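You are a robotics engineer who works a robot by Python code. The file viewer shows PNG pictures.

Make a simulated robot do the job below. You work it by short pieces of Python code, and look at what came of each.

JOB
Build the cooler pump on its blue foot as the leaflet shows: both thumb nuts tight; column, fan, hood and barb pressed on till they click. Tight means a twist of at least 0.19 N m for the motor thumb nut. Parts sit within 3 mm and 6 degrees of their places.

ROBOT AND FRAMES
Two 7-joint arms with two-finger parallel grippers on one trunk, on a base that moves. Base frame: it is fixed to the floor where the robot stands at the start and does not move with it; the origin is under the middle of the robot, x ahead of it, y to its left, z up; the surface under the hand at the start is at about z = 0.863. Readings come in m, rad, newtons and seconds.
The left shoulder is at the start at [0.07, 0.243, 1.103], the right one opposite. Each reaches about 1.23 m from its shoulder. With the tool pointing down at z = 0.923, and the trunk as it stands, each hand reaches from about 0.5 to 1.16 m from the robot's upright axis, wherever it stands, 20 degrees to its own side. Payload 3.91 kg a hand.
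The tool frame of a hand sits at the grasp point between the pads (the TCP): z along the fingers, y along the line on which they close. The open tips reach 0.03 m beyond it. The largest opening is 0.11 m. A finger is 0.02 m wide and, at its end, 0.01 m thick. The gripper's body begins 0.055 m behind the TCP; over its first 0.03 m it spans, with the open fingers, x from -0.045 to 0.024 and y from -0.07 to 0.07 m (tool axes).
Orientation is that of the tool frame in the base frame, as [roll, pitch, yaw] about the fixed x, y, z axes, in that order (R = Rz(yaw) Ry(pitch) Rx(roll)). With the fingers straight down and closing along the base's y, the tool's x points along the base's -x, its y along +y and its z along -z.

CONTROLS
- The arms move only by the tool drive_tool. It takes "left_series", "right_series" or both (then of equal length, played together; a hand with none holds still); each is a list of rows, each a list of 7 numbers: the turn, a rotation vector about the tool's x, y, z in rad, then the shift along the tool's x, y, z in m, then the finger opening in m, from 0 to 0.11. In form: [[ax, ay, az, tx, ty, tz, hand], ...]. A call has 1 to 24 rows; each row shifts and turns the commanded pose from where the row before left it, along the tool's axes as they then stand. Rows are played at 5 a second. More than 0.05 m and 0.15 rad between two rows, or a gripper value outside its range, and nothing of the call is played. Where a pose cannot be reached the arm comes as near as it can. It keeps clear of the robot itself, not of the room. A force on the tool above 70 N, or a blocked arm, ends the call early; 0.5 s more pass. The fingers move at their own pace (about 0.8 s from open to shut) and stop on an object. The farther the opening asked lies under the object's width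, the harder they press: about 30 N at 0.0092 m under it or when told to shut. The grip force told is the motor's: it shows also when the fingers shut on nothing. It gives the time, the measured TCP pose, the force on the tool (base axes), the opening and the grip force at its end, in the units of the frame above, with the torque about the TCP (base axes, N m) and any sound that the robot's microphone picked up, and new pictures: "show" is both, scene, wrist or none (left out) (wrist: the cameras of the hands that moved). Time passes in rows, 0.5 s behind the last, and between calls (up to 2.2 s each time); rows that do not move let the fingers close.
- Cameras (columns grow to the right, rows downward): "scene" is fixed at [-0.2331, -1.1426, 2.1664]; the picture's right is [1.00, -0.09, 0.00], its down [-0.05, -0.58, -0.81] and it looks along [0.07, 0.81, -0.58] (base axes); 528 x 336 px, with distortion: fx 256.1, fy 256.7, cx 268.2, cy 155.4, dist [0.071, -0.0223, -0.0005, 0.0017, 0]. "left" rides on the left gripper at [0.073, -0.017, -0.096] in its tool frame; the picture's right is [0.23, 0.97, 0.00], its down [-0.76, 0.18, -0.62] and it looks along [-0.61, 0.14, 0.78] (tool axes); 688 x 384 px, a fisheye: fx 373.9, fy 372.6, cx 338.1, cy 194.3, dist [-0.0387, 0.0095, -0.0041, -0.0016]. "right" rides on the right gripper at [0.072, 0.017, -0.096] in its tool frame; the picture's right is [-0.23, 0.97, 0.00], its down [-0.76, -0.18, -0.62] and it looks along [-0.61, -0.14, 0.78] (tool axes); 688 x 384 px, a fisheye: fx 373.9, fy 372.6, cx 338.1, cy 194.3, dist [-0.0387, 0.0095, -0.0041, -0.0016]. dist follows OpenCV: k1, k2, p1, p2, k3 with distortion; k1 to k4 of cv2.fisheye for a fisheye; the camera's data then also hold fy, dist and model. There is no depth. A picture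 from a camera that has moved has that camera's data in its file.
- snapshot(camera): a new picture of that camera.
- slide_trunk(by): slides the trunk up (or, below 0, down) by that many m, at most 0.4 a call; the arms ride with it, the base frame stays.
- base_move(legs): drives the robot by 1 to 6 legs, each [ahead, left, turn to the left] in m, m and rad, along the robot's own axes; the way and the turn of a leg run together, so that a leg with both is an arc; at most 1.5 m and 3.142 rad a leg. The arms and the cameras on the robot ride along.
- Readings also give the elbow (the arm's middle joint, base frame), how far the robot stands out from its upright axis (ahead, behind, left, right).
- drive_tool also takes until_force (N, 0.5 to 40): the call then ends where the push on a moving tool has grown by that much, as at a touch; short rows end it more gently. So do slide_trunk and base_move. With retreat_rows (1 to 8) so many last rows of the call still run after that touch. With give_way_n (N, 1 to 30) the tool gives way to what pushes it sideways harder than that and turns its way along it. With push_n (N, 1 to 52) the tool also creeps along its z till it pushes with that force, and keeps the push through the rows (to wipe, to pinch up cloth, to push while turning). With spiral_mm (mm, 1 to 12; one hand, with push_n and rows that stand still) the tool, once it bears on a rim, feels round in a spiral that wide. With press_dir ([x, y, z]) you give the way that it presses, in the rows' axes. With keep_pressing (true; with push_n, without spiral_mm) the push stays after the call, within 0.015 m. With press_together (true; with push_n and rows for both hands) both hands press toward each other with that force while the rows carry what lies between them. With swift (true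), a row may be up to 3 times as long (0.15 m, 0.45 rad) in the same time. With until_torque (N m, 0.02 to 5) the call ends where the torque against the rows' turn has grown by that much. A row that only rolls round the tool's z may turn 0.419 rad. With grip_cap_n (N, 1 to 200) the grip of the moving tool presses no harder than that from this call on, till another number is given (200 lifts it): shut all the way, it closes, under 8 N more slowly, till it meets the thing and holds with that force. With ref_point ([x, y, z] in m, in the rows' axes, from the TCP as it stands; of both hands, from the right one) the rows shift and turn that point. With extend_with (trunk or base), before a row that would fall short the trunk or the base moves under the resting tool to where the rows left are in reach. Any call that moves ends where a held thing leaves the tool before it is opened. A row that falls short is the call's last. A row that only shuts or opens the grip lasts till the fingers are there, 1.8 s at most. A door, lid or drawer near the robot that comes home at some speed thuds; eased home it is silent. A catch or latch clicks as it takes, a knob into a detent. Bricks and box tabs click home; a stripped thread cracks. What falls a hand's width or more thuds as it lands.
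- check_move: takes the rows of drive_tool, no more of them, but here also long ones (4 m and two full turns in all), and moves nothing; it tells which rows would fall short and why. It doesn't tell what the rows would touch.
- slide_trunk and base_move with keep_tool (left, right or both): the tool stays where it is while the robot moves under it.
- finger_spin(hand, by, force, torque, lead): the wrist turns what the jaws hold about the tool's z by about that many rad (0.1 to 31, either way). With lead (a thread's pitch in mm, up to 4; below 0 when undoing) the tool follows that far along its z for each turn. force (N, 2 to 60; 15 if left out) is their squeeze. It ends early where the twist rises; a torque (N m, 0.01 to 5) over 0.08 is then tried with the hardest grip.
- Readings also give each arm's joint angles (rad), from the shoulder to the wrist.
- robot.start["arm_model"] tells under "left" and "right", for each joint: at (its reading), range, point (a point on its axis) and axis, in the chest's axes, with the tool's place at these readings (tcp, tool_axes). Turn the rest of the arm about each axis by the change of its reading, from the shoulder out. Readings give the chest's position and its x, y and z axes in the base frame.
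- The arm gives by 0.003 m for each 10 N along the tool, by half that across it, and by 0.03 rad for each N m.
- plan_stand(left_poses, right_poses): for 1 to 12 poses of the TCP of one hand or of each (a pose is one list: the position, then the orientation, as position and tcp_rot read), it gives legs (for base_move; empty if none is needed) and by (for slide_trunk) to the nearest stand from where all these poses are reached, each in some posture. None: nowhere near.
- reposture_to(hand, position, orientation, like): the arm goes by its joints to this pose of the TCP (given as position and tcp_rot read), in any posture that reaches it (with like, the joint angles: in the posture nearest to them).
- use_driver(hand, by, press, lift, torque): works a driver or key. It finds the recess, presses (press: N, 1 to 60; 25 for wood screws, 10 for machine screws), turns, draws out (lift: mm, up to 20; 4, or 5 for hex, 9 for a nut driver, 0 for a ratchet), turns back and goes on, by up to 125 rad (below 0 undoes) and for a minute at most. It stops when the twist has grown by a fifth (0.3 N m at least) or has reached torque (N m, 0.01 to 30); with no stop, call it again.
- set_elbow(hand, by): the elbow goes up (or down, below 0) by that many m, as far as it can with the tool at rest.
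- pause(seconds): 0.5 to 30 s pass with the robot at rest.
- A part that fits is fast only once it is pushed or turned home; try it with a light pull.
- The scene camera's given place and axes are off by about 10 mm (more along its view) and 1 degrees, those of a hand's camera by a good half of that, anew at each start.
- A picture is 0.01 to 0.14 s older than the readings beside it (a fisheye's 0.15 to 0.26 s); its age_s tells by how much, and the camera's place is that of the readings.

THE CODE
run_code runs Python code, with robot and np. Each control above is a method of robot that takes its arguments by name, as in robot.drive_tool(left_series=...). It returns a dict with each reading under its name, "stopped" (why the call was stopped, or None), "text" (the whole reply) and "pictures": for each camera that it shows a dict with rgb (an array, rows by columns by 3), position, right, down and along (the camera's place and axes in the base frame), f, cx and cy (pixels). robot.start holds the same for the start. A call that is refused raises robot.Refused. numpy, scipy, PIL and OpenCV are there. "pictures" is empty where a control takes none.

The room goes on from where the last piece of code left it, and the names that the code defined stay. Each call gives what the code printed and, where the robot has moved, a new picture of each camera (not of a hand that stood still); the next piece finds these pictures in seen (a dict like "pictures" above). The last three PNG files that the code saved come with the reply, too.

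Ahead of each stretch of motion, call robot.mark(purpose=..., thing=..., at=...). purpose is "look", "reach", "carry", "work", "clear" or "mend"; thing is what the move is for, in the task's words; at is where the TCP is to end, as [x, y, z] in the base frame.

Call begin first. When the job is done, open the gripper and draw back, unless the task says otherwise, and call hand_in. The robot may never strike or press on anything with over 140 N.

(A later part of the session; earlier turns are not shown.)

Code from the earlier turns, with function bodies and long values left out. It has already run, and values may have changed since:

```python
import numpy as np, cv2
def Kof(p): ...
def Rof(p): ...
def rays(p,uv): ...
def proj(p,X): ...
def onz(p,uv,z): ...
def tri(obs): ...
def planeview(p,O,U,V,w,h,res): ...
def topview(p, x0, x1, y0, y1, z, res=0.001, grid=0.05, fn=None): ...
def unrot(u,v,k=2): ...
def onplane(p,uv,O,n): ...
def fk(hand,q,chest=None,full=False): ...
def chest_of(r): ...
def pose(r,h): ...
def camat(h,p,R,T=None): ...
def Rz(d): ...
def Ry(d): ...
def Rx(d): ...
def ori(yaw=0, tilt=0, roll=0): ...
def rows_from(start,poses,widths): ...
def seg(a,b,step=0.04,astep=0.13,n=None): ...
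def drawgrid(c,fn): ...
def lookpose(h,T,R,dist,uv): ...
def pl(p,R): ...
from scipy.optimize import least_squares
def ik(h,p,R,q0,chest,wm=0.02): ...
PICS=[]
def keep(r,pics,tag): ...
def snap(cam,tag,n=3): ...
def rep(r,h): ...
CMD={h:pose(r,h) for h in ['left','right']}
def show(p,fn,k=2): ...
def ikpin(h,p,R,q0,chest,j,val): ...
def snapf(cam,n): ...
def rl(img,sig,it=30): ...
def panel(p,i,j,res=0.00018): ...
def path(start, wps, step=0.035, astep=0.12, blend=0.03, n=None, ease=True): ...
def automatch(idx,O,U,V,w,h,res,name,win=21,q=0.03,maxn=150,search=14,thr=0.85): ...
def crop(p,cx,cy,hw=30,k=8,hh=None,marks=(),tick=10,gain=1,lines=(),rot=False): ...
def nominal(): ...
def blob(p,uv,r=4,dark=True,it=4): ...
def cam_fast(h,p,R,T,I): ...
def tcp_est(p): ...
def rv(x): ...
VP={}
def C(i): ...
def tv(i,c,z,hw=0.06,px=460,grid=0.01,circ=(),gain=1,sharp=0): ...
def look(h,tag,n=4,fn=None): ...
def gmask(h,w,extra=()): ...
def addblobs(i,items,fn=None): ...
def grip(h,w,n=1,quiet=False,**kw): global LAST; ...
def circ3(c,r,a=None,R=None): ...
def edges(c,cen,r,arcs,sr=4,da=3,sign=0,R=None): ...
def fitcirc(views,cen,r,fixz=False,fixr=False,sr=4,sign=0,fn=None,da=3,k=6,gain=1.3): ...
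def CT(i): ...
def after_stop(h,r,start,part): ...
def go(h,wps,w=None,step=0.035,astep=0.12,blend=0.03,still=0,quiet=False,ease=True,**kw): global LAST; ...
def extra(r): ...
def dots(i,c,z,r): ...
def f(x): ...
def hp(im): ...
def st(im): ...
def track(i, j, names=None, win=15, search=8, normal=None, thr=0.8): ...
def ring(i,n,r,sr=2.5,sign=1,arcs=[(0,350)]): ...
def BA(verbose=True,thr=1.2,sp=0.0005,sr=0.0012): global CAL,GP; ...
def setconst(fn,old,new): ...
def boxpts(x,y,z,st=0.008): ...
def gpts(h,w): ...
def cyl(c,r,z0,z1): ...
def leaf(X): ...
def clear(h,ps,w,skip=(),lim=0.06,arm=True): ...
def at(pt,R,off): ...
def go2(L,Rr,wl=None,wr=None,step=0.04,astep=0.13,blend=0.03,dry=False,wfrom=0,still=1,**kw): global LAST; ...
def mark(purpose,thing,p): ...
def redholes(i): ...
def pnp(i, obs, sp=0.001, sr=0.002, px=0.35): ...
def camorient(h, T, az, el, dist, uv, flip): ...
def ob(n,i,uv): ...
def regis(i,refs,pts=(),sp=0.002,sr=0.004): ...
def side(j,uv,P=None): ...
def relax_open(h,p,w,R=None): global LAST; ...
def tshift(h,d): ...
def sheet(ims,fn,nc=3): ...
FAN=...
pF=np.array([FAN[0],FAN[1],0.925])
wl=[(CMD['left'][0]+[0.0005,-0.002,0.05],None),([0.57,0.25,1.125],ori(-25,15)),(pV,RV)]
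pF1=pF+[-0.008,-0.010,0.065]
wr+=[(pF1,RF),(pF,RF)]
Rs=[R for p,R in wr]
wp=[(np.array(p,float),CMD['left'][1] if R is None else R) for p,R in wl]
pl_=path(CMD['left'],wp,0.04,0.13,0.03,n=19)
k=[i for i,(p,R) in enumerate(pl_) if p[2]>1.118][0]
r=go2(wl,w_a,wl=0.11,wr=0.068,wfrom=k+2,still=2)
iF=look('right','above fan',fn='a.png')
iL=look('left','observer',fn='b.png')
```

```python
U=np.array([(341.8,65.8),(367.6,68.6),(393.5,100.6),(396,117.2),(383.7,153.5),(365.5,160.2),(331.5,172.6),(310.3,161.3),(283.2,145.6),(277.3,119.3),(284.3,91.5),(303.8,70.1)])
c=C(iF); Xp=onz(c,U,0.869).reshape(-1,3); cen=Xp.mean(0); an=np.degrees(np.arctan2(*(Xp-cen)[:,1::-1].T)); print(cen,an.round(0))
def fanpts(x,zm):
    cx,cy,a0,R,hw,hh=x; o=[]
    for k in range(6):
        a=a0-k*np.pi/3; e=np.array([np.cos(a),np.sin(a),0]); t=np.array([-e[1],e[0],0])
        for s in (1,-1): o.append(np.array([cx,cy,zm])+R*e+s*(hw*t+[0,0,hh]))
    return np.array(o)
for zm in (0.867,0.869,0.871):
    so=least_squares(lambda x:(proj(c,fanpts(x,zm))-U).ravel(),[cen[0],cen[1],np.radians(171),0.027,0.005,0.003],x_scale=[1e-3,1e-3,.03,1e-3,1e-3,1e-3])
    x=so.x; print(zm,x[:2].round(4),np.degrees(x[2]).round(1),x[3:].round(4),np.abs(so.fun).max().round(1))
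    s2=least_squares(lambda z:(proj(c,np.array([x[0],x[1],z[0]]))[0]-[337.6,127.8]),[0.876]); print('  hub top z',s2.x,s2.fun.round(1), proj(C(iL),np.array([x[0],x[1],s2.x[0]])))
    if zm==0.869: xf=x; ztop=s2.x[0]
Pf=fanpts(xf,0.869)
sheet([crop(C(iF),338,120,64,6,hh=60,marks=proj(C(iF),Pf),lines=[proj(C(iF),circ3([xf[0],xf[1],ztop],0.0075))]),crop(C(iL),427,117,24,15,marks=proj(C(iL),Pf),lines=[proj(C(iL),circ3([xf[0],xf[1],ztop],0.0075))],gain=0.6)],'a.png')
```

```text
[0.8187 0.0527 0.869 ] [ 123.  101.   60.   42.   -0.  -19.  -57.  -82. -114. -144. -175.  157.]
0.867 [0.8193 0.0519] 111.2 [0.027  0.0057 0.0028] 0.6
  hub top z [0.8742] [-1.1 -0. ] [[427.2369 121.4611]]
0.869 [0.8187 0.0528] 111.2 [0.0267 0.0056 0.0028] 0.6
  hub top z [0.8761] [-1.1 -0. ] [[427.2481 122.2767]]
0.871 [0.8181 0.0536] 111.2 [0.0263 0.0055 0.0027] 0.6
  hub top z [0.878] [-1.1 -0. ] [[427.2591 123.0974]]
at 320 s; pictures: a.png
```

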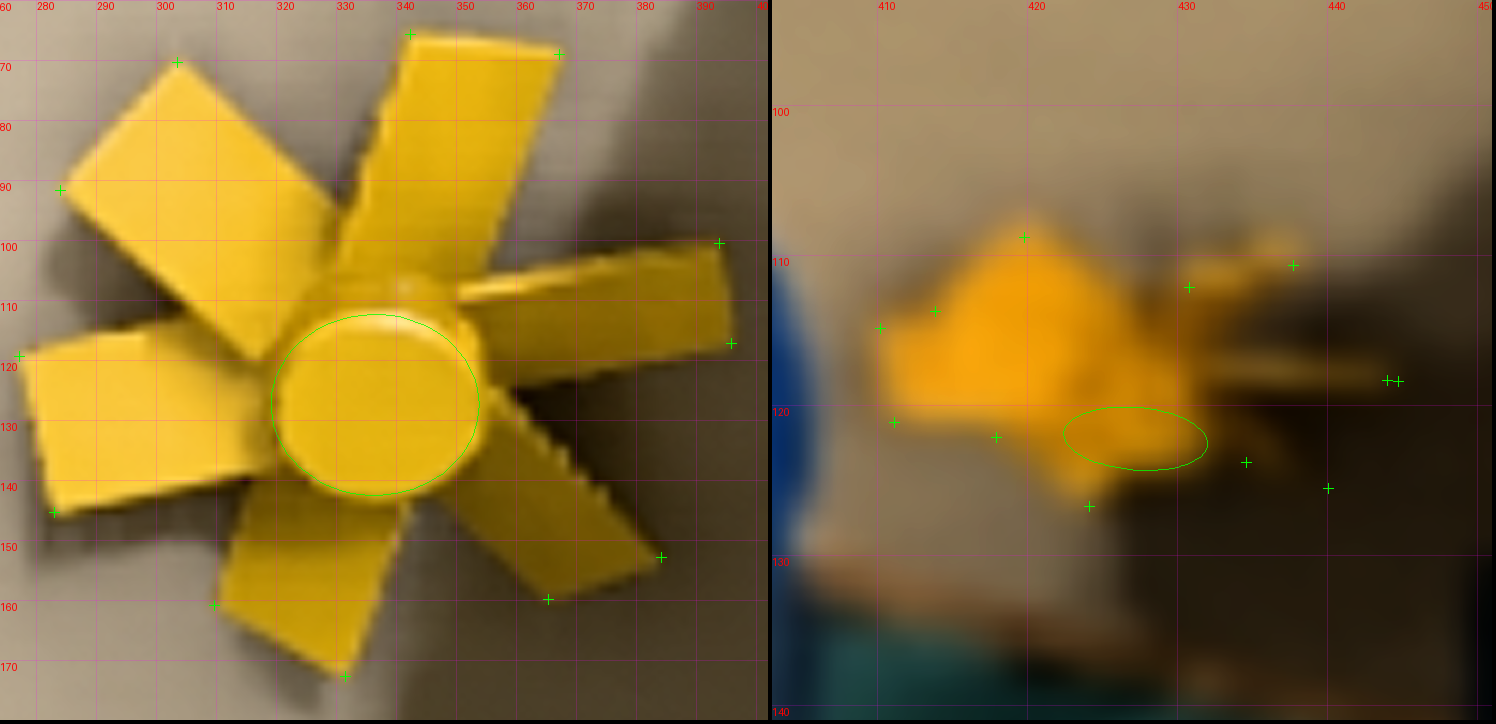

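```python
FAN=np.array([0.8189,0.0526,0.8757])
RF=ori(-38.8); pg=np.array([FAN[0],FAN[1],0.8950])
mark('reach','fan',pg)
r=go('right',[(pg+[0.0003,-0.0012,0.012],RF),(pg+[0.0003,-0.0012,0.0003],RF)],step=0.008,blend=0.005,still=1,until_force=4)
i=look('right','fan pre grip',fn='a.png')
```

```text
t 321.3 stop None pos [0.8174, 0.054, 0.895] rot [3.141, -0.003, 2.464] F [-0.2, -0.4, -0.2] M [0.0, 0.01, -0.01] w 0.0677 g 0.0 q [1.7, 0.197, -2.217, 1.459, -1.344, 0.97, -1.312]
   err mm [-1.8  2.6 -0.3] deg [ 0.13  0.11 -0.02]
view 106 fan pre grip tcp [0.8172 0.0536 0.8949] minus cmd mm [-2.   2.2 -0.4] mrad [1.5 2.1 0.4]
at 321 s; pictures: scene, right, a.png
```

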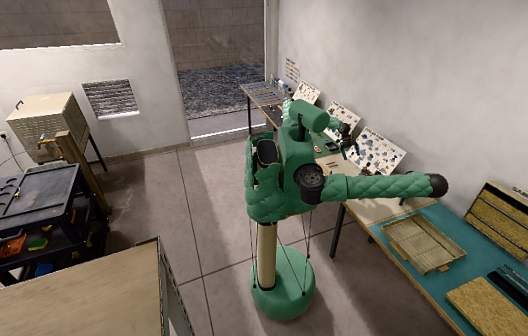

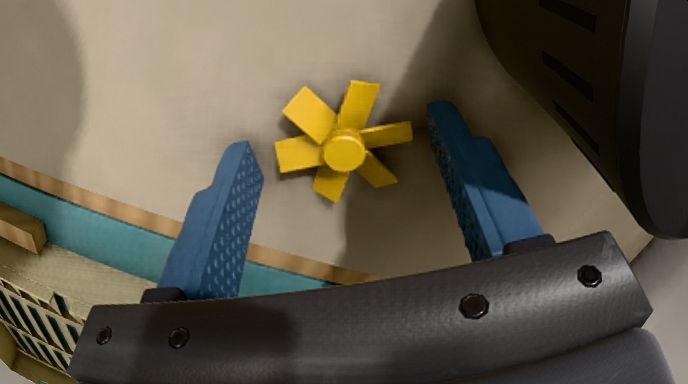

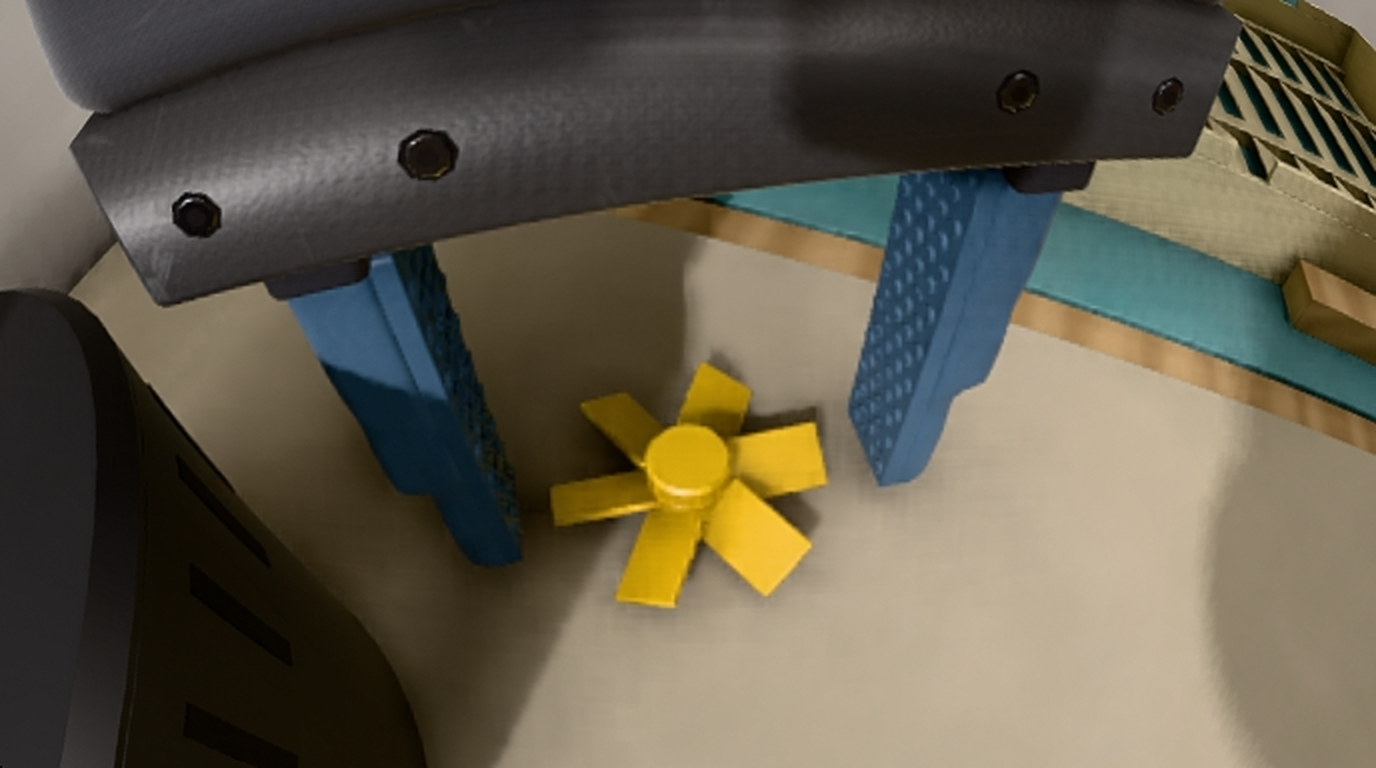

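```python
iF2=i
p=CMD['right'][0]+[0.0015,-0.0011,-0.0003]
mark('reach','fan',p)
r=go('right',[(p,None)],w=0.062,step=0.004,grip_cap_n=22)
r=grip('right',0.0,grip_cap_n=22)
i=look('right','fan gripped',fn='a.png')
```

```text
t 322.0 stop None pos [0.8179, 0.0515, 0.8948] rot [-3.141, -0.003, 2.464] F [0.8, 0.5, -0.3] M [0.02, 0.0, -0.03] w 0.0617 g 0.2 q [1.698, 0.197, -2.217, 1.457, -1.344, 0.972, -1.316]
   err mm [-2.8  1.2 -0.2] deg [ 0.08  0.16 -0.02]
t 323.3 stop None pos [0.818, 0.0517, 0.8951] rot [-3.136, -0.003, 2.464] F [0.4, -0.9, 1.0] M [0.0, 0.0, 0.02] w 0.0531 g 17.6 q [1.696, 0.195, -2.215, 1.452, -1.339, 0.977, -1.319]
    left_mean force : [0.21, -0.18, 0.34]
    right_mean force : [0.08, 0.02, 1.04]
view 107 fan gripped tcp [0.8178 0.0515 0.8949] minus cmd mm [-2.9  1.2 -0.1] mrad [-2.4  6.7  0.2]
at 323 s; pictures: scene, right, a.png
```

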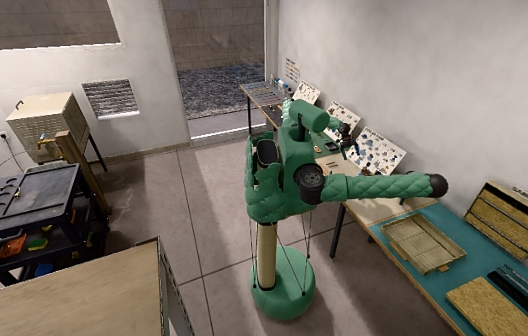

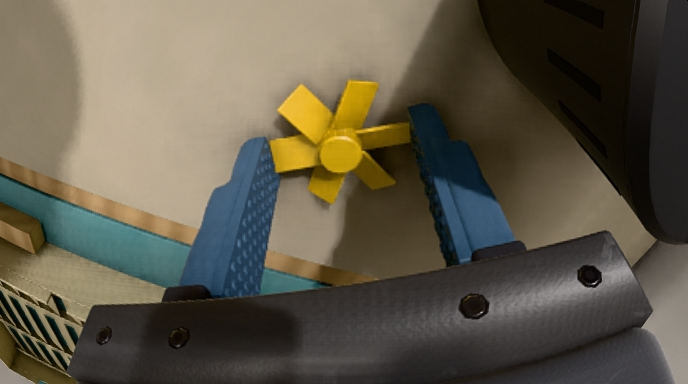

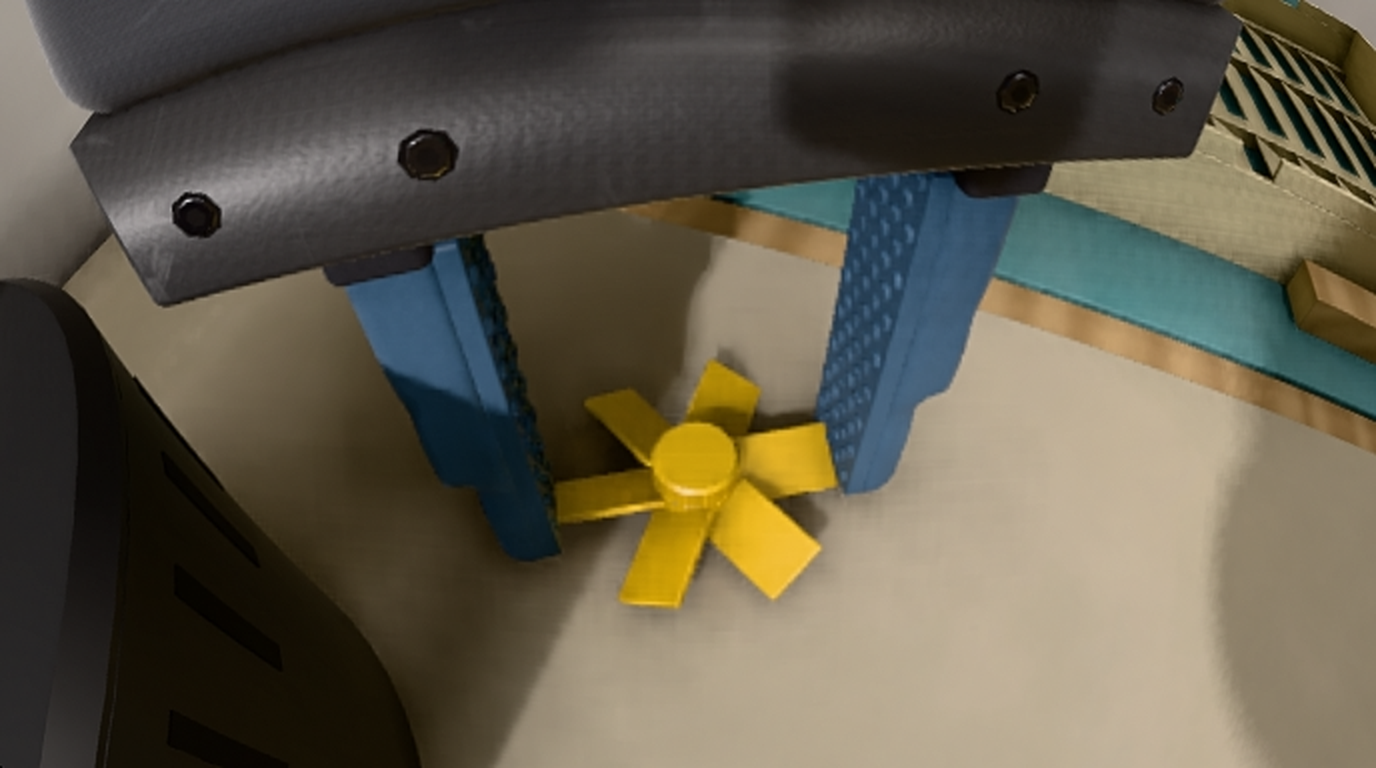

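```python
iFg=i
print(side(iL,(329.3,200.5),np.array([0.598,0.1835,1.067])))
def handgap(pr,Rr,wr_,pl0,Rl,wl_):
    A=np.vstack(list(gpts('right',wr_).values()))@Rr.T+pr; B=np.vstack(list(gpts('left',wl_).values()))@Rl.T+pl0
    from scipy.spatial import cKDTree
    return cKDTree(A).query(B)[0].min()
ph=np.array([0.5992,0.1828,1.113])
wp=[(CMD['right'][0]+[-0.004,0,0.05],None),([0.695,0.125,1.125],RF),(ph+[0.012,-0.007,0.012],RF),(ph,RF)]
ps=go2(None,wp,dry=True,blend=0.025); clear('right',ps['right'],0.054,arm=False); print(len(ps['right']),handgap(ph,RF,0.054,*CMD['left'],0.11))
```

```text
[0.5991 0.1841 1.0668]
every row is in reach
right clearances {('fingers', 'table'): (0.0206, 0.0), ('fingers', 'hood'): (0.0195, 0.12), ('body', 'hood'): (0.0216, 0.0), ('body', 'knob'): (0.0387, 0.0), ('camera', 'hood'): (0.0562, 0.0), ('fingers', 'knob'): (0.0595, 0.17), ('fingers', 'pumpmotor'): (0.031, 0.95), ('fingers', 'shaft'): (0.0289, 0.97), ('fingers', 'nut1'): (0.0327, 0.97)} q end [ 1.7   0.2  -2.22  1.45 -1.34  0.98 -1.32]
12 0.07451678843888852
at 323 s; pictures: scene
```

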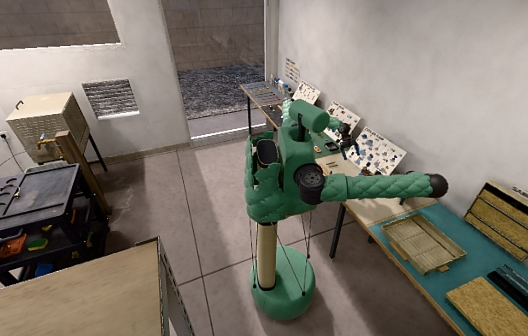

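```python
mark('carry','fan',ph)
r=go('right',wp,step=0.035,blend=0.025,still=2,grip_cap_n=200)
iR=look('right','fan hover',fn='a.png'); iL2=look('left','fan hover')
PICS[iL2]['mask']=gmask('left',0.11); regis(iL2,[iL,5,10,17,53,57,87,98])
sheet([crop(C(iL2),325,200,70,7,hh=55)],'b.png')
```

```text
t 326.6 stop None pos [0.5964, 0.1848, 1.1122] rot [-3.134, 0.0, 2.464] F [-0.1, -0.8, -0.4] M [0.0, 0.02, 0.01] w 0.0529 g 29.6 q [2.033, 0.094, -2.047, 1.894, -1.216, 1.052, -0.873]
   err mm [-2.8  2.  -0.8] deg [-0.34  0.27 -0.02]
    left_mean force : [0.15, 0.41, -0.16]
    right_mean force : [-0.42, -0.01, -0.1]
view 108 fan hover tcp [0.5972 0.1847 1.1123] minus cmd mm [-2.   1.9 -0.7] mrad [-4.4  4.6  0.5]
view 109 fan hover tcp [0.5225 0.3253 1.1   ] minus cmd mm [-0.7  0.1  0.8] mrad [0.5 0.7 8.8]
83 pnp [-0.1 -0.2 -0.3  0.  -1.7  2.2] res [ 0.   0.   0.1 -0.2  0.1  0.1 -0.1 -0.1  0.1 -0.   0.1  0.2 -0.1 -0.2 -0.   0.1]
at 327 s; pictures: scene, right, a.png, b.png
```

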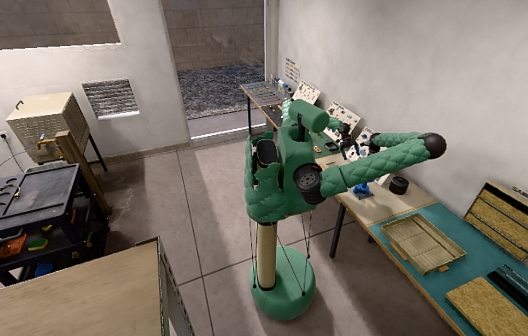

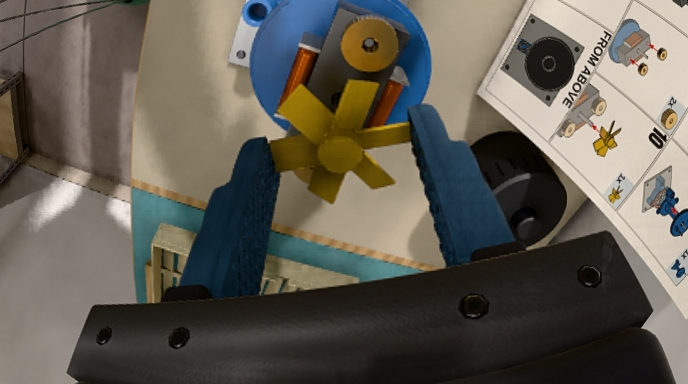

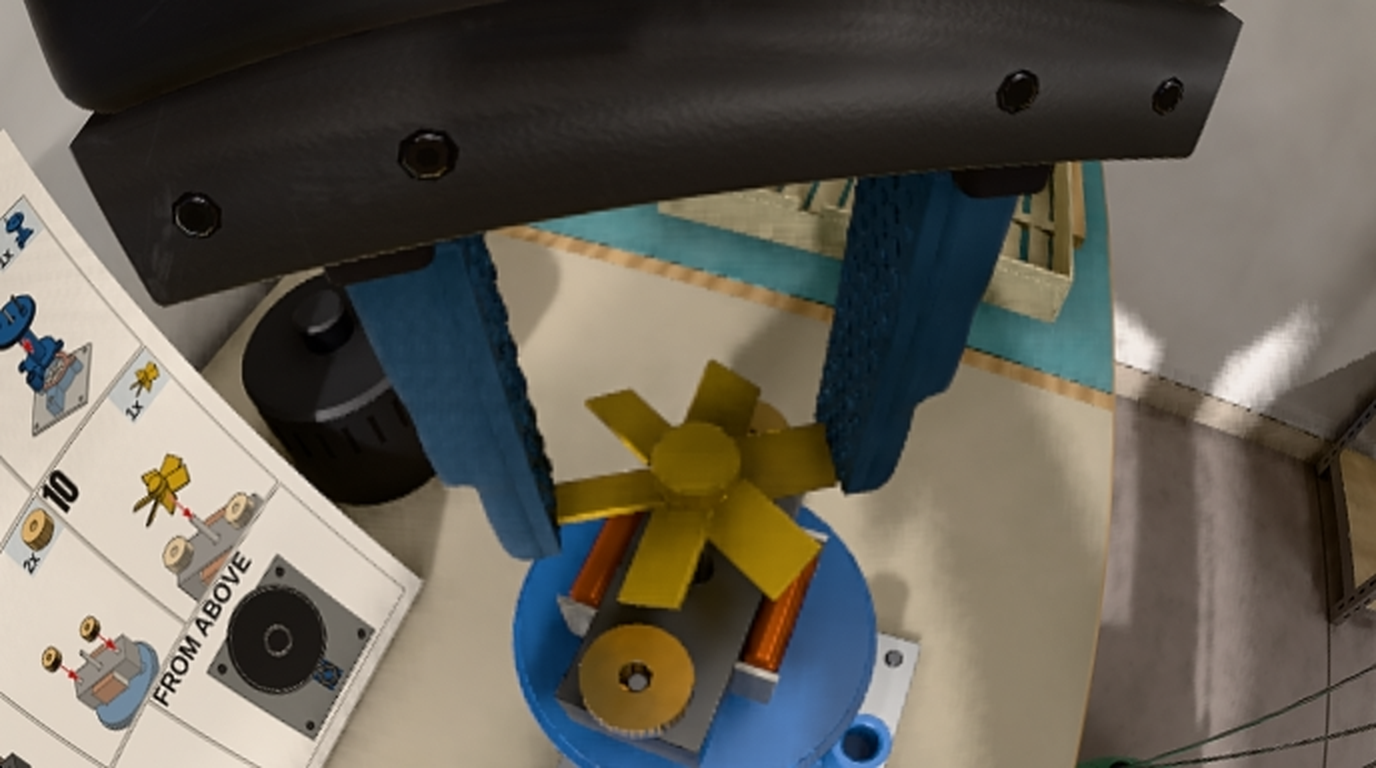

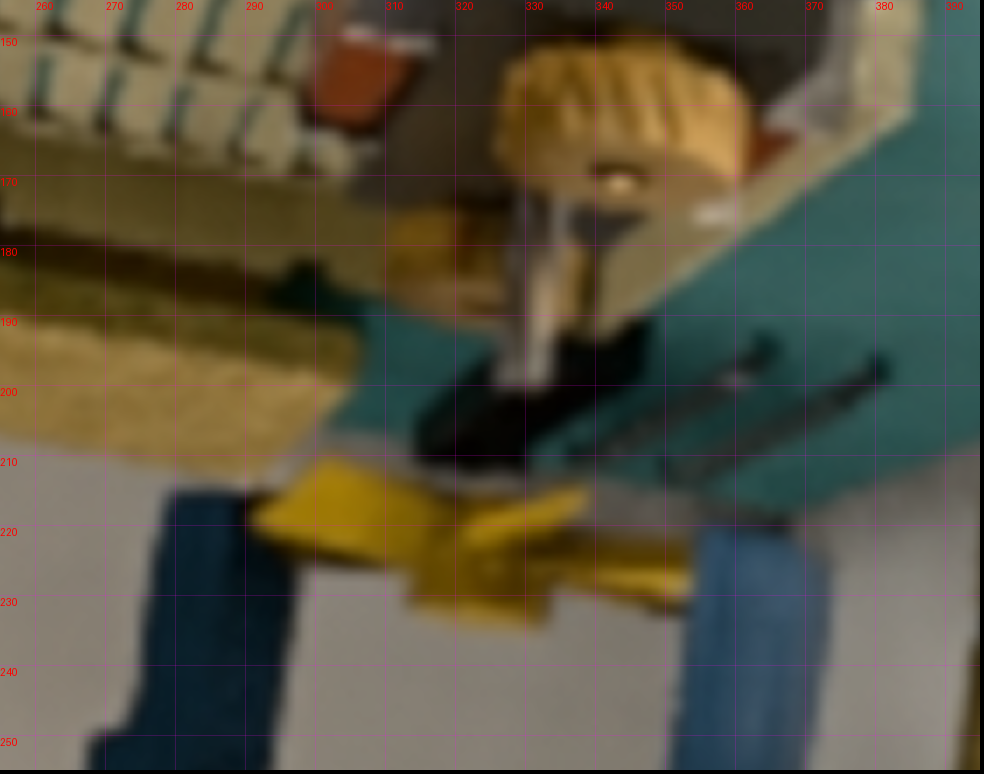

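```python
for j in range(84,len(PICS)): print(j,PICS[j]['cam'],PICS[j].get('tag'),j in VP)
PICS[iR]['mask']=gmask('right',0.053)
regis(iR,[1,19,38])
c=C(iR)
sheet([crop(c,355,70,60,8,hh=55,gain=1.5,lines=[proj(c,circ3([0.589,0.2157,1.0505],0.013)),proj(c,circ3([0.599,0.1833,1.037],0.0035))]),crop(c,342,140,76,6,hh=70,gain=1.5)],'a.png')
```

```text
84 left over nut A False
85 right side True
86 left nut A gripped False
87 left nut over stud True
88 right side True
89 left nut on stud True
90 right side True
91 left nut turned False
92 right side True
93 left nut turned False
94 right side True
95 left over nut B False
96 right side True
97 left nut B gripped False
98 left nut over stud True
99 right side True
100 left nut on stud True
101 right side True
102 left nut turned False
103 right side True
104 right above fan False
105 left observer True
106 right fan pre grip False
107 right fan gripped False
108 right fan hover False
109 left fan hover True
67 pnp [ 0.4  0.4 -0.1 -0.1  1.  -1.3] res [ 0.   0.1 -0.  -0.1  0.1 -0.   0.1  0.2  0.1  0.1 -0.1 -0.1  0.   0.1  0.2  0.2]
at 327 s; pictures: a.png
```

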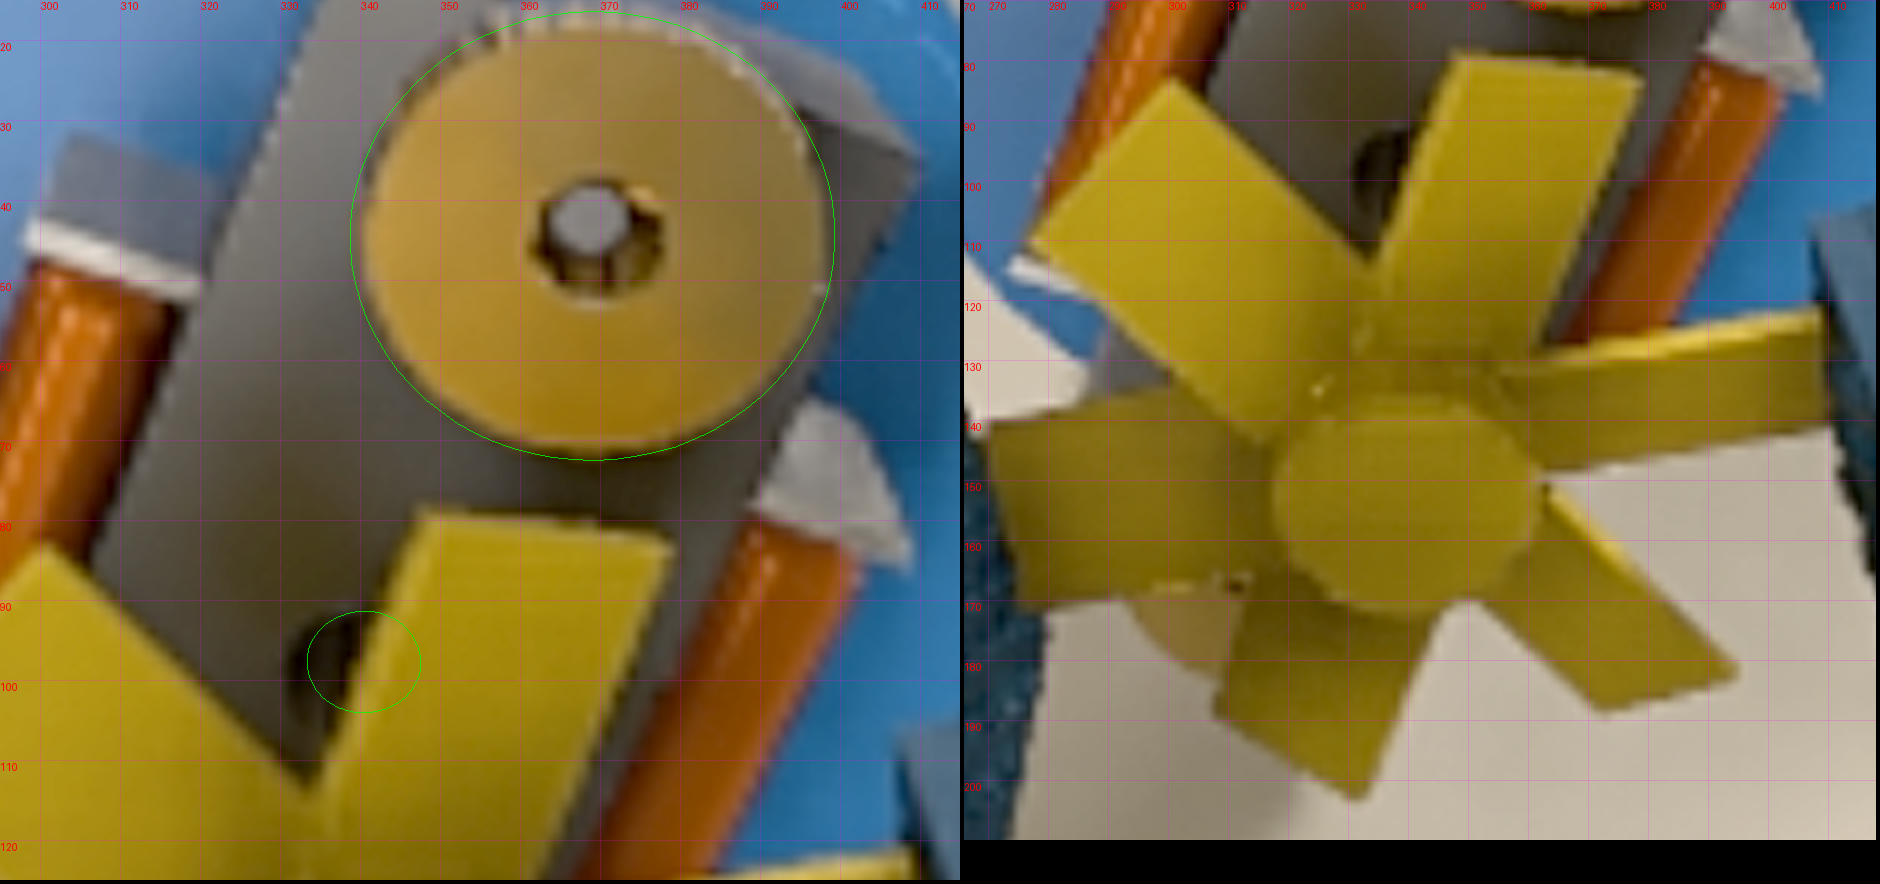

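```python
U=np.array([(347.8,78.8),(379,82.7),(408.6,122),(410.3,141.5),(395.2,182.3),(372,188.5),(332.8,203.6),(307.3,188.8),(276.3,171.8),(270,140.3),(277,110),(300.6,82.8)])
def fanw(x):
    P=fanpts([0,0,0,0.0268,0.00565,0.0028],0); P=np.vstack([P,[0,0,0.0072],[0,0,-0.0055]])
    return P@(rv([x[3],x[4],0])@Rz(x[5])).T+x[:3]
def f(x):
    P=fanw(x); return np.r_[(proj(C(iR),P[:12])-U).ravel(),(proj(C(iR),P[12])[0]-[339.8,153.7]),2*(proj(C(iL2),P[12])[0]-[323.1,233.2])]
so=least_squares(f,[0.597,0.185,1.086,0,0,111],x_scale=[1e-3]*3+[.01,.01,1]); print(so.x, so.fun.round(1)); FB=fanw(so.x)[13]; print('fan bottom',FB,'in tool',VP[iR][1].T@(FB-VP[iR][0]))
S0=np.array([0.5991,0.1841,1.0668])
sheet([crop(C(j),*proj(C(j),S0)[0],22,10,marks=proj(C(j),S0),gain=1.5) for j in (96,99,103,iL2)],'a.png')
```

```text
[  0.5968   0.1854   1.0863   0.0043  -0.009  110.4116] [ 0.3  0.3 -0.6  0.4  0.9  0.2  0.3 -0.8  0.2  0.3  0.6  0.3 -0.1  0.   0.1 -0.2 -0.6  0.1 -0.8  0.2 -0.5 -0.8  0.1  0.3 -0.3  0.2  0.5 -0.6]
fan bottom [0.5969 0.1854 1.0808] in tool [0.0007 0.     0.0314]
at 327 s; pictures: a.png
```

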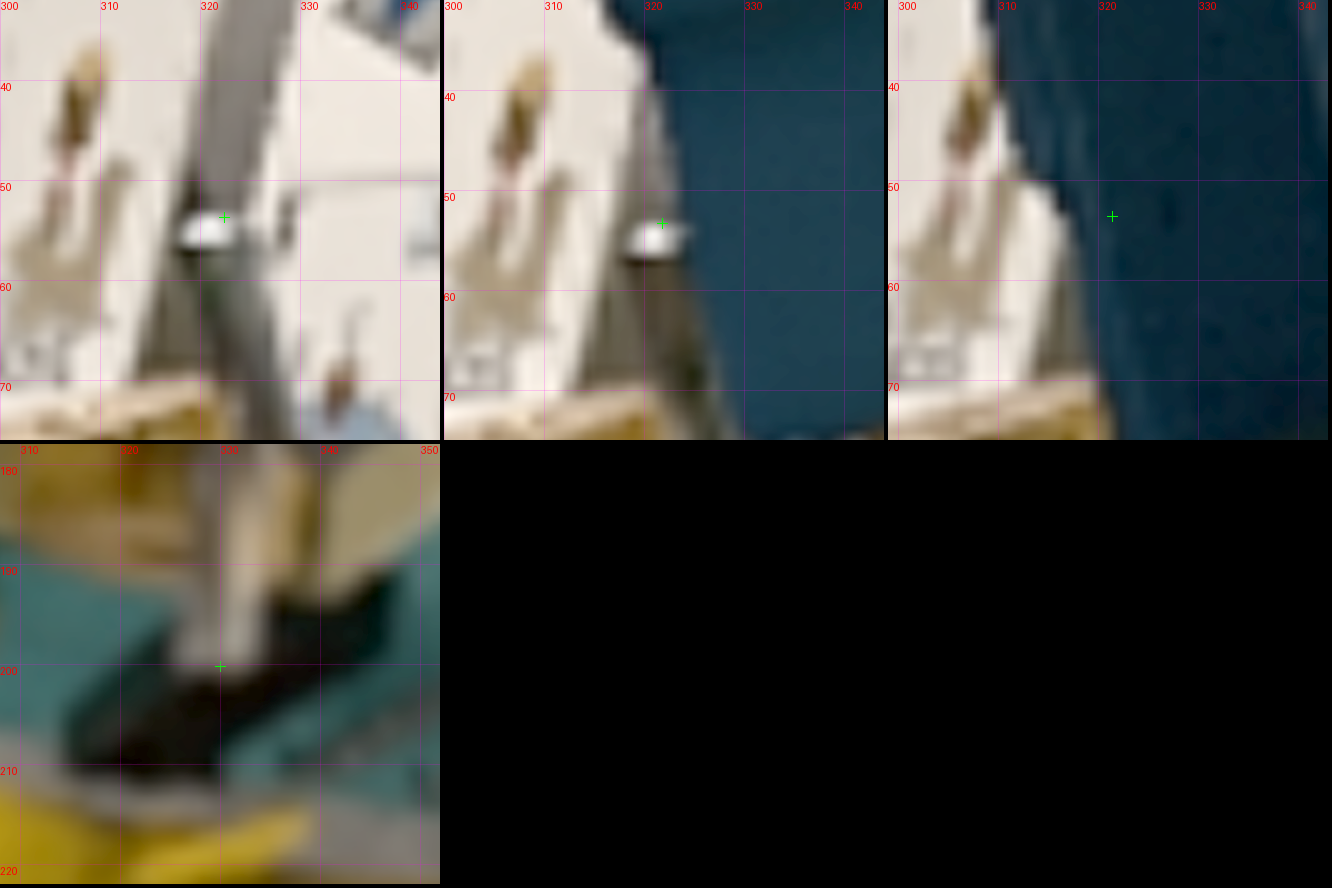

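```python
X,res=tri([(C(96),np.array([321.7,53.3])),(C(iL2),np.array([329.5,200.3]))]); print(X,res)
S=np.array([0.5989,0.1839,1.0668]); d=S-FB; print(d)
p0=CMD['right'][0].copy(); p1=p0+[d[0],d[1],-0.008]; p2=p0+[d[0],d[1],d[2]-0.010]
mark('carry','fan',p2)
r=go('right',[(p1,None),(p2,None)],step=0.003,blend=0.003,still=1,until_force=3.5)
iR2=look('right','fan on shaft'); iL3=look('left','fan on shaft')
sheet([crop(C(iL3),325,195,60,7,hh=45,gain=1.3),crop(C(iR2),342,130,90,4,hh=78,gain=1.4)],'b.png')
```

```text
[0.5986 0.1842 1.0671] [[-0.0, 0.2], [0.0, 0.2]]
[ 0.002  -0.0015 -0.014 ]
t 328.9 stop None pos [0.5995, 0.1836, 1.0912] rot [-3.134, -0.002, 2.464] F [-1.1, -0.1, 1.7] M [-0.02, 0.09, 0.0] w 0.0529 g 28.6 q [2.007, 0.091, -2.068, 1.888, -1.244, 1.035, -0.869]
   err mm [-1.7  2.3  2.2] deg [-0.27  0.36 -0.02]
    heard : snap
view 110 fan on shaft tcp [0.5993 0.1832 1.0912] minus cmd mm [-1.9  1.9  2.3] mrad [-4.2  7.   0.9]
view 111 fan on shaft tcp [0.5224 0.3255 1.1   ] minus cmd mm [-0.8  0.3  0.9] mrad [0.4 0.6 8.9]
at 329 s; pictures: scene, right, b.png
```

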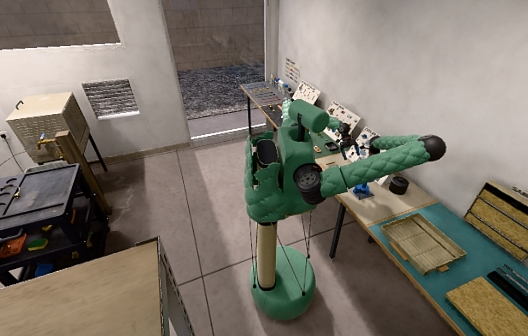

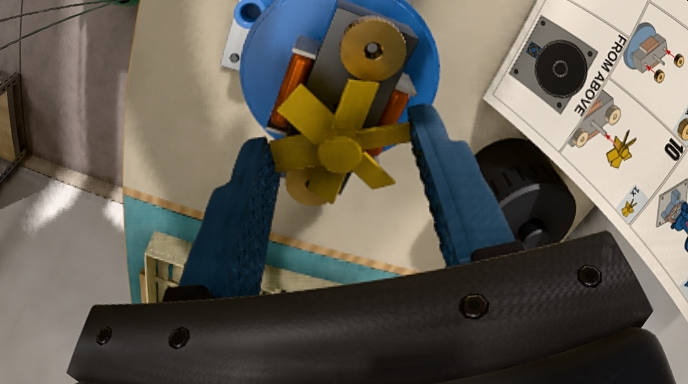

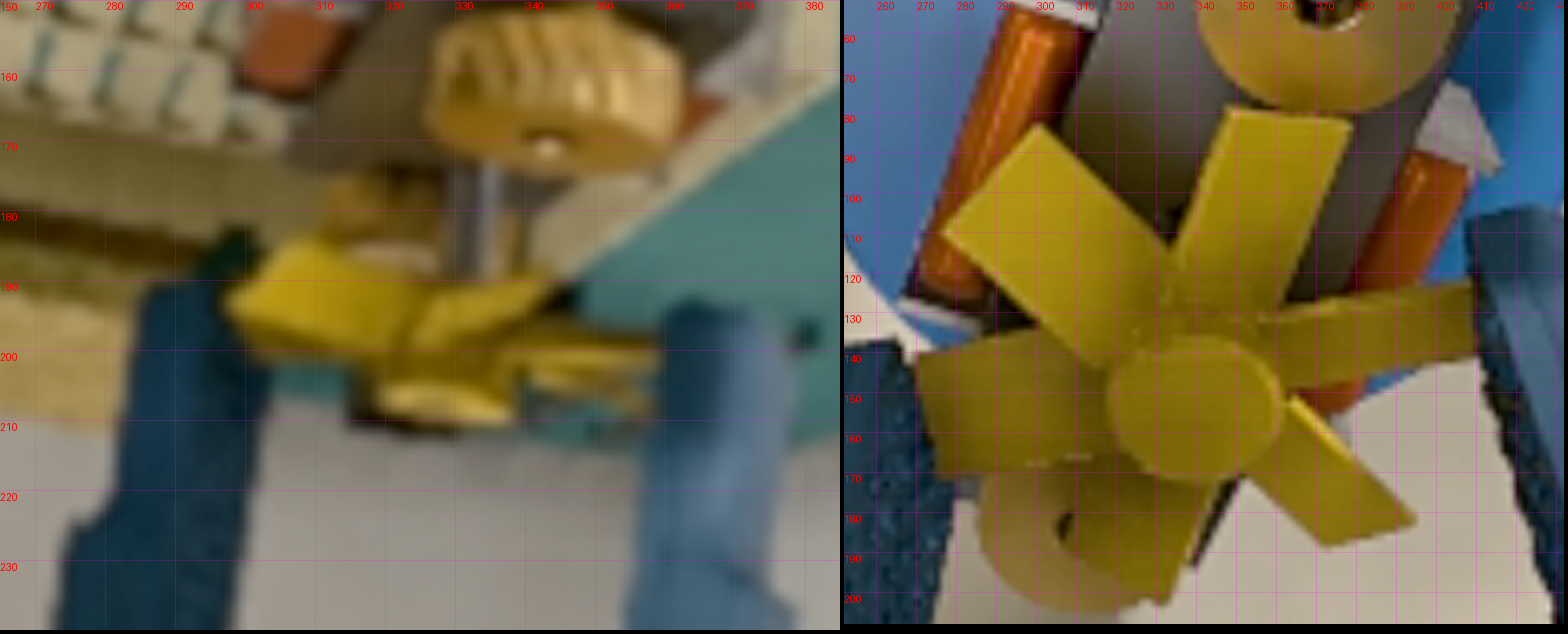

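```python
p3=CMD['right'][0]+[0,0,-0.005]
mark('work','fan',p3)
r=go('right',[(p3,None)],step=0.0015,ease=False,still=2,until_force=14)
iR3=look('right','fan pressed'); iL4=look('left','fan pressed')
sheet([crop(C(iL4),325,195,60,7,hh=45,gain=1.3),crop(C(iR3),342,130,90,4,hh=78,gain=1.4)],'b.png')
```

```text
t 330.5 stop stopped in row 6 (right hand): the force on the tool changed by as much as was asked; the commanded pose now lies on the row's line, as far along as the tool got pos [0.6003, 0.1838, 1.0911] rot [-3.133, -0.002, 2.464] F [-0.3, 0.1, 3.3] M [-0.02, 0.07, 0.02] w 0.0529 g 28.7 q [2.005, 0.089, -2.066, 1.887, -1.244, 1.038, -0.867]
   err mm [-0.9  2.5  7.1] deg [-0.31  0.4  -0.02]
    left_mean force : [-0.07, -0.51, 0.41]
    right_mean force : [-0.02, -0.04, 15.32]
view 112 fan pressed tcp [0.6003 0.1841 1.0907] minus cmd mm [ 0.   0.3 -0.4] mrad [-0.3  0.6  1.3]
view 113 fan pressed tcp [0.5229 0.3256 1.0998] minus cmd mm [-0.3  0.4  0.6] mrad [0.4 0.9 8.8]
at 331 s; pictures: scene, b.png
```

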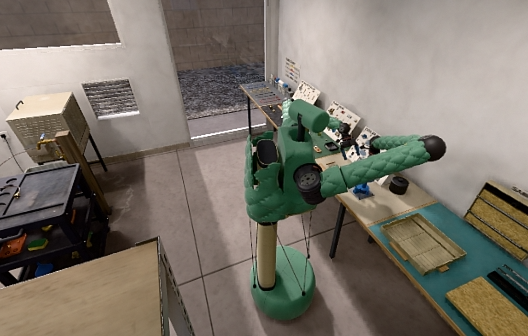

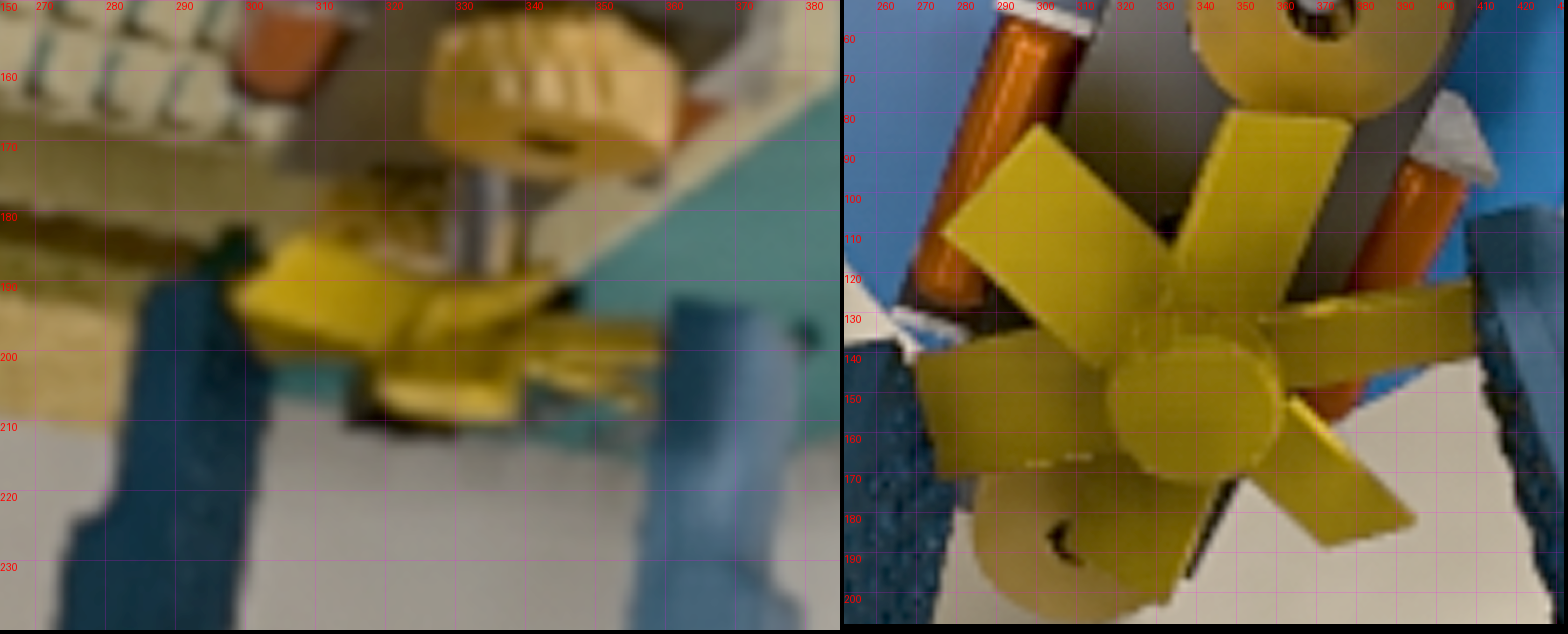

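```python
pseat=CMD['right'][0].copy(); print(pseat)
p4=pseat+[0,0,0.002]
mark('work','fan',p4)
r=go('right',[(p4,None)],step=0.001,ease=False,still=3)
iR4=look('right','fan pulled'); iL5=look('left','fan pulled')
sheet([crop(C(iL5),325,195,60,7,hh=45,gain=1.3),crop(C(iR4),342,130,90,4,hh=78,gain=1.4)],'b.png')
```

```text
[0.6003 0.1838 1.0911]
t 331.8 stop None pos [0.5995, 0.1821, 1.0919] rot [-3.134, 0.0, 2.464] F [0.1, 0.4, 0.2] M [0.02, 0.03, 0.01] w 0.0529 g 29.1 q [2.007, 0.091, -2.065, 1.888, -1.246, 1.038, -0.867]
   err mm [-0.8 -1.7 -1.2] deg [-0.03 -0.13 -0.  ]
    left_mean force : [-0.07, 0.03, -0.05]
    right_mean force : [-0.02, 0.21, -0.39]
view 114 fan pulled tcp [0.6002 0.1824 1.0923] minus cmd mm [-0.1 -1.4 -0.8] mrad [ 0.5 -0.9  0.7]
view 115 fan pulled tcp [0.5226 0.3256 1.1   ] minus cmd mm [-0.6  0.4  0.8] mrad [0.4 0.7 8.9]
at 332 s; pictures: scene, b.png
```

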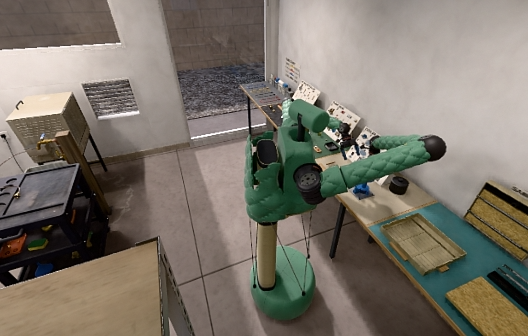

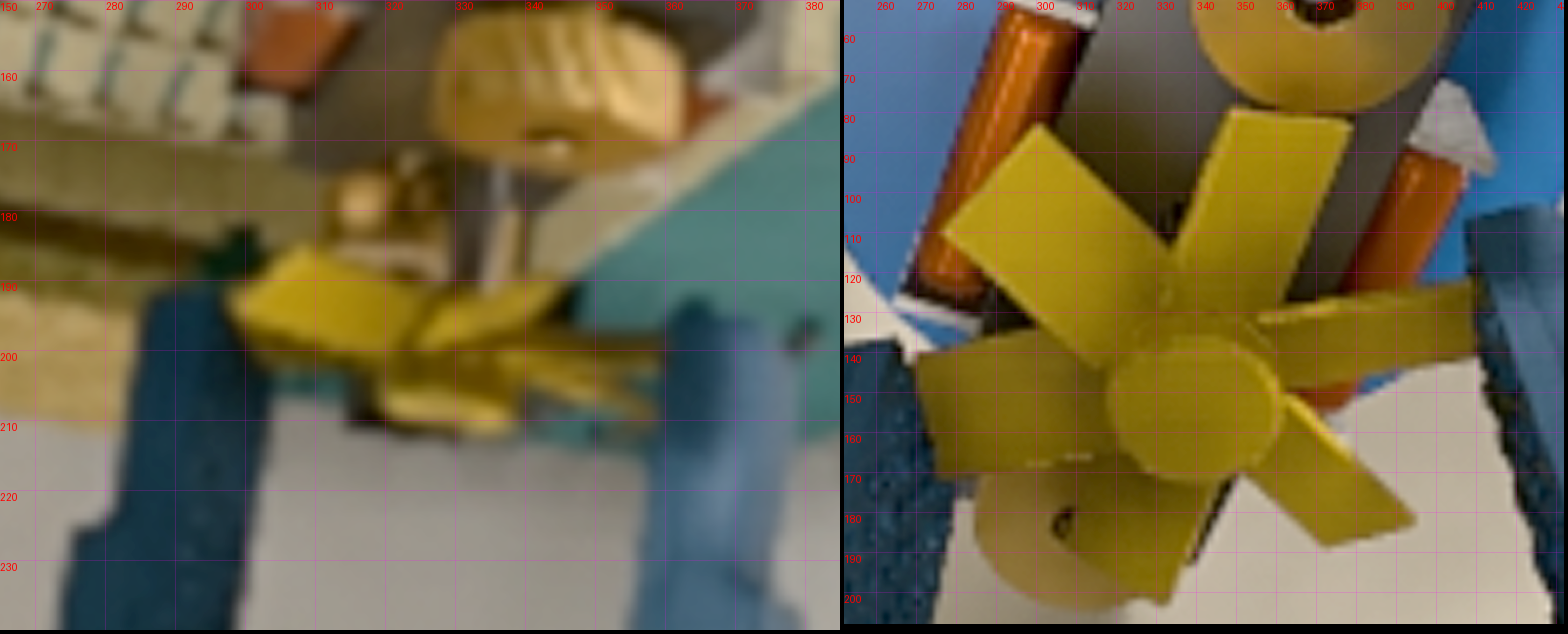

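```python
p5=pseat+[0,0.0005,0.005]
mark('work','fan',p5)
r=go('right',[(p5,None)],step=0.001,ease=False,still=3,until_force=2.5)
iR5=look('right','fan pulled'); iL6=look('left','fan pulled')
sheet([crop(C(iL6),325,195,60,7,hh=45,gain=1.3),crop(C(iR5),342,130,90,4,hh=78,gain=1.4)],'b.png')
```

```text
t 333.4 stop None pos [0.5998, 0.1845, 1.0952] rot [-3.134, 0.0, 2.464] F [-0.3, 0.5, 0.0] M [-0.02, 0.01, 0.04] w 0.0529 g 29.4 q [2.011, 0.091, -2.061, 1.888, -1.243, 1.042, -0.867]
   err mm [-0.5  0.2 -0.9] deg [-0.03 -0.13 -0.  ]
    left_mean force : [0.23, 0.6, -0.32]
    right_mean force : [0.25, -0.33, -0.25]
view 116 fan pulled tcp [0.6001 0.184  1.0949] minus cmd mm [-0.2 -0.3 -1.2] mrad [ 0.1 -2.9  1.1]
view 117 fan pulled tcp [0.5226 0.3256 1.0999] minus cmd mm [-0.6  0.4  0.8] mrad [0.4 0.7 8.8]
at 333 s; pictures: scene, b.png
```

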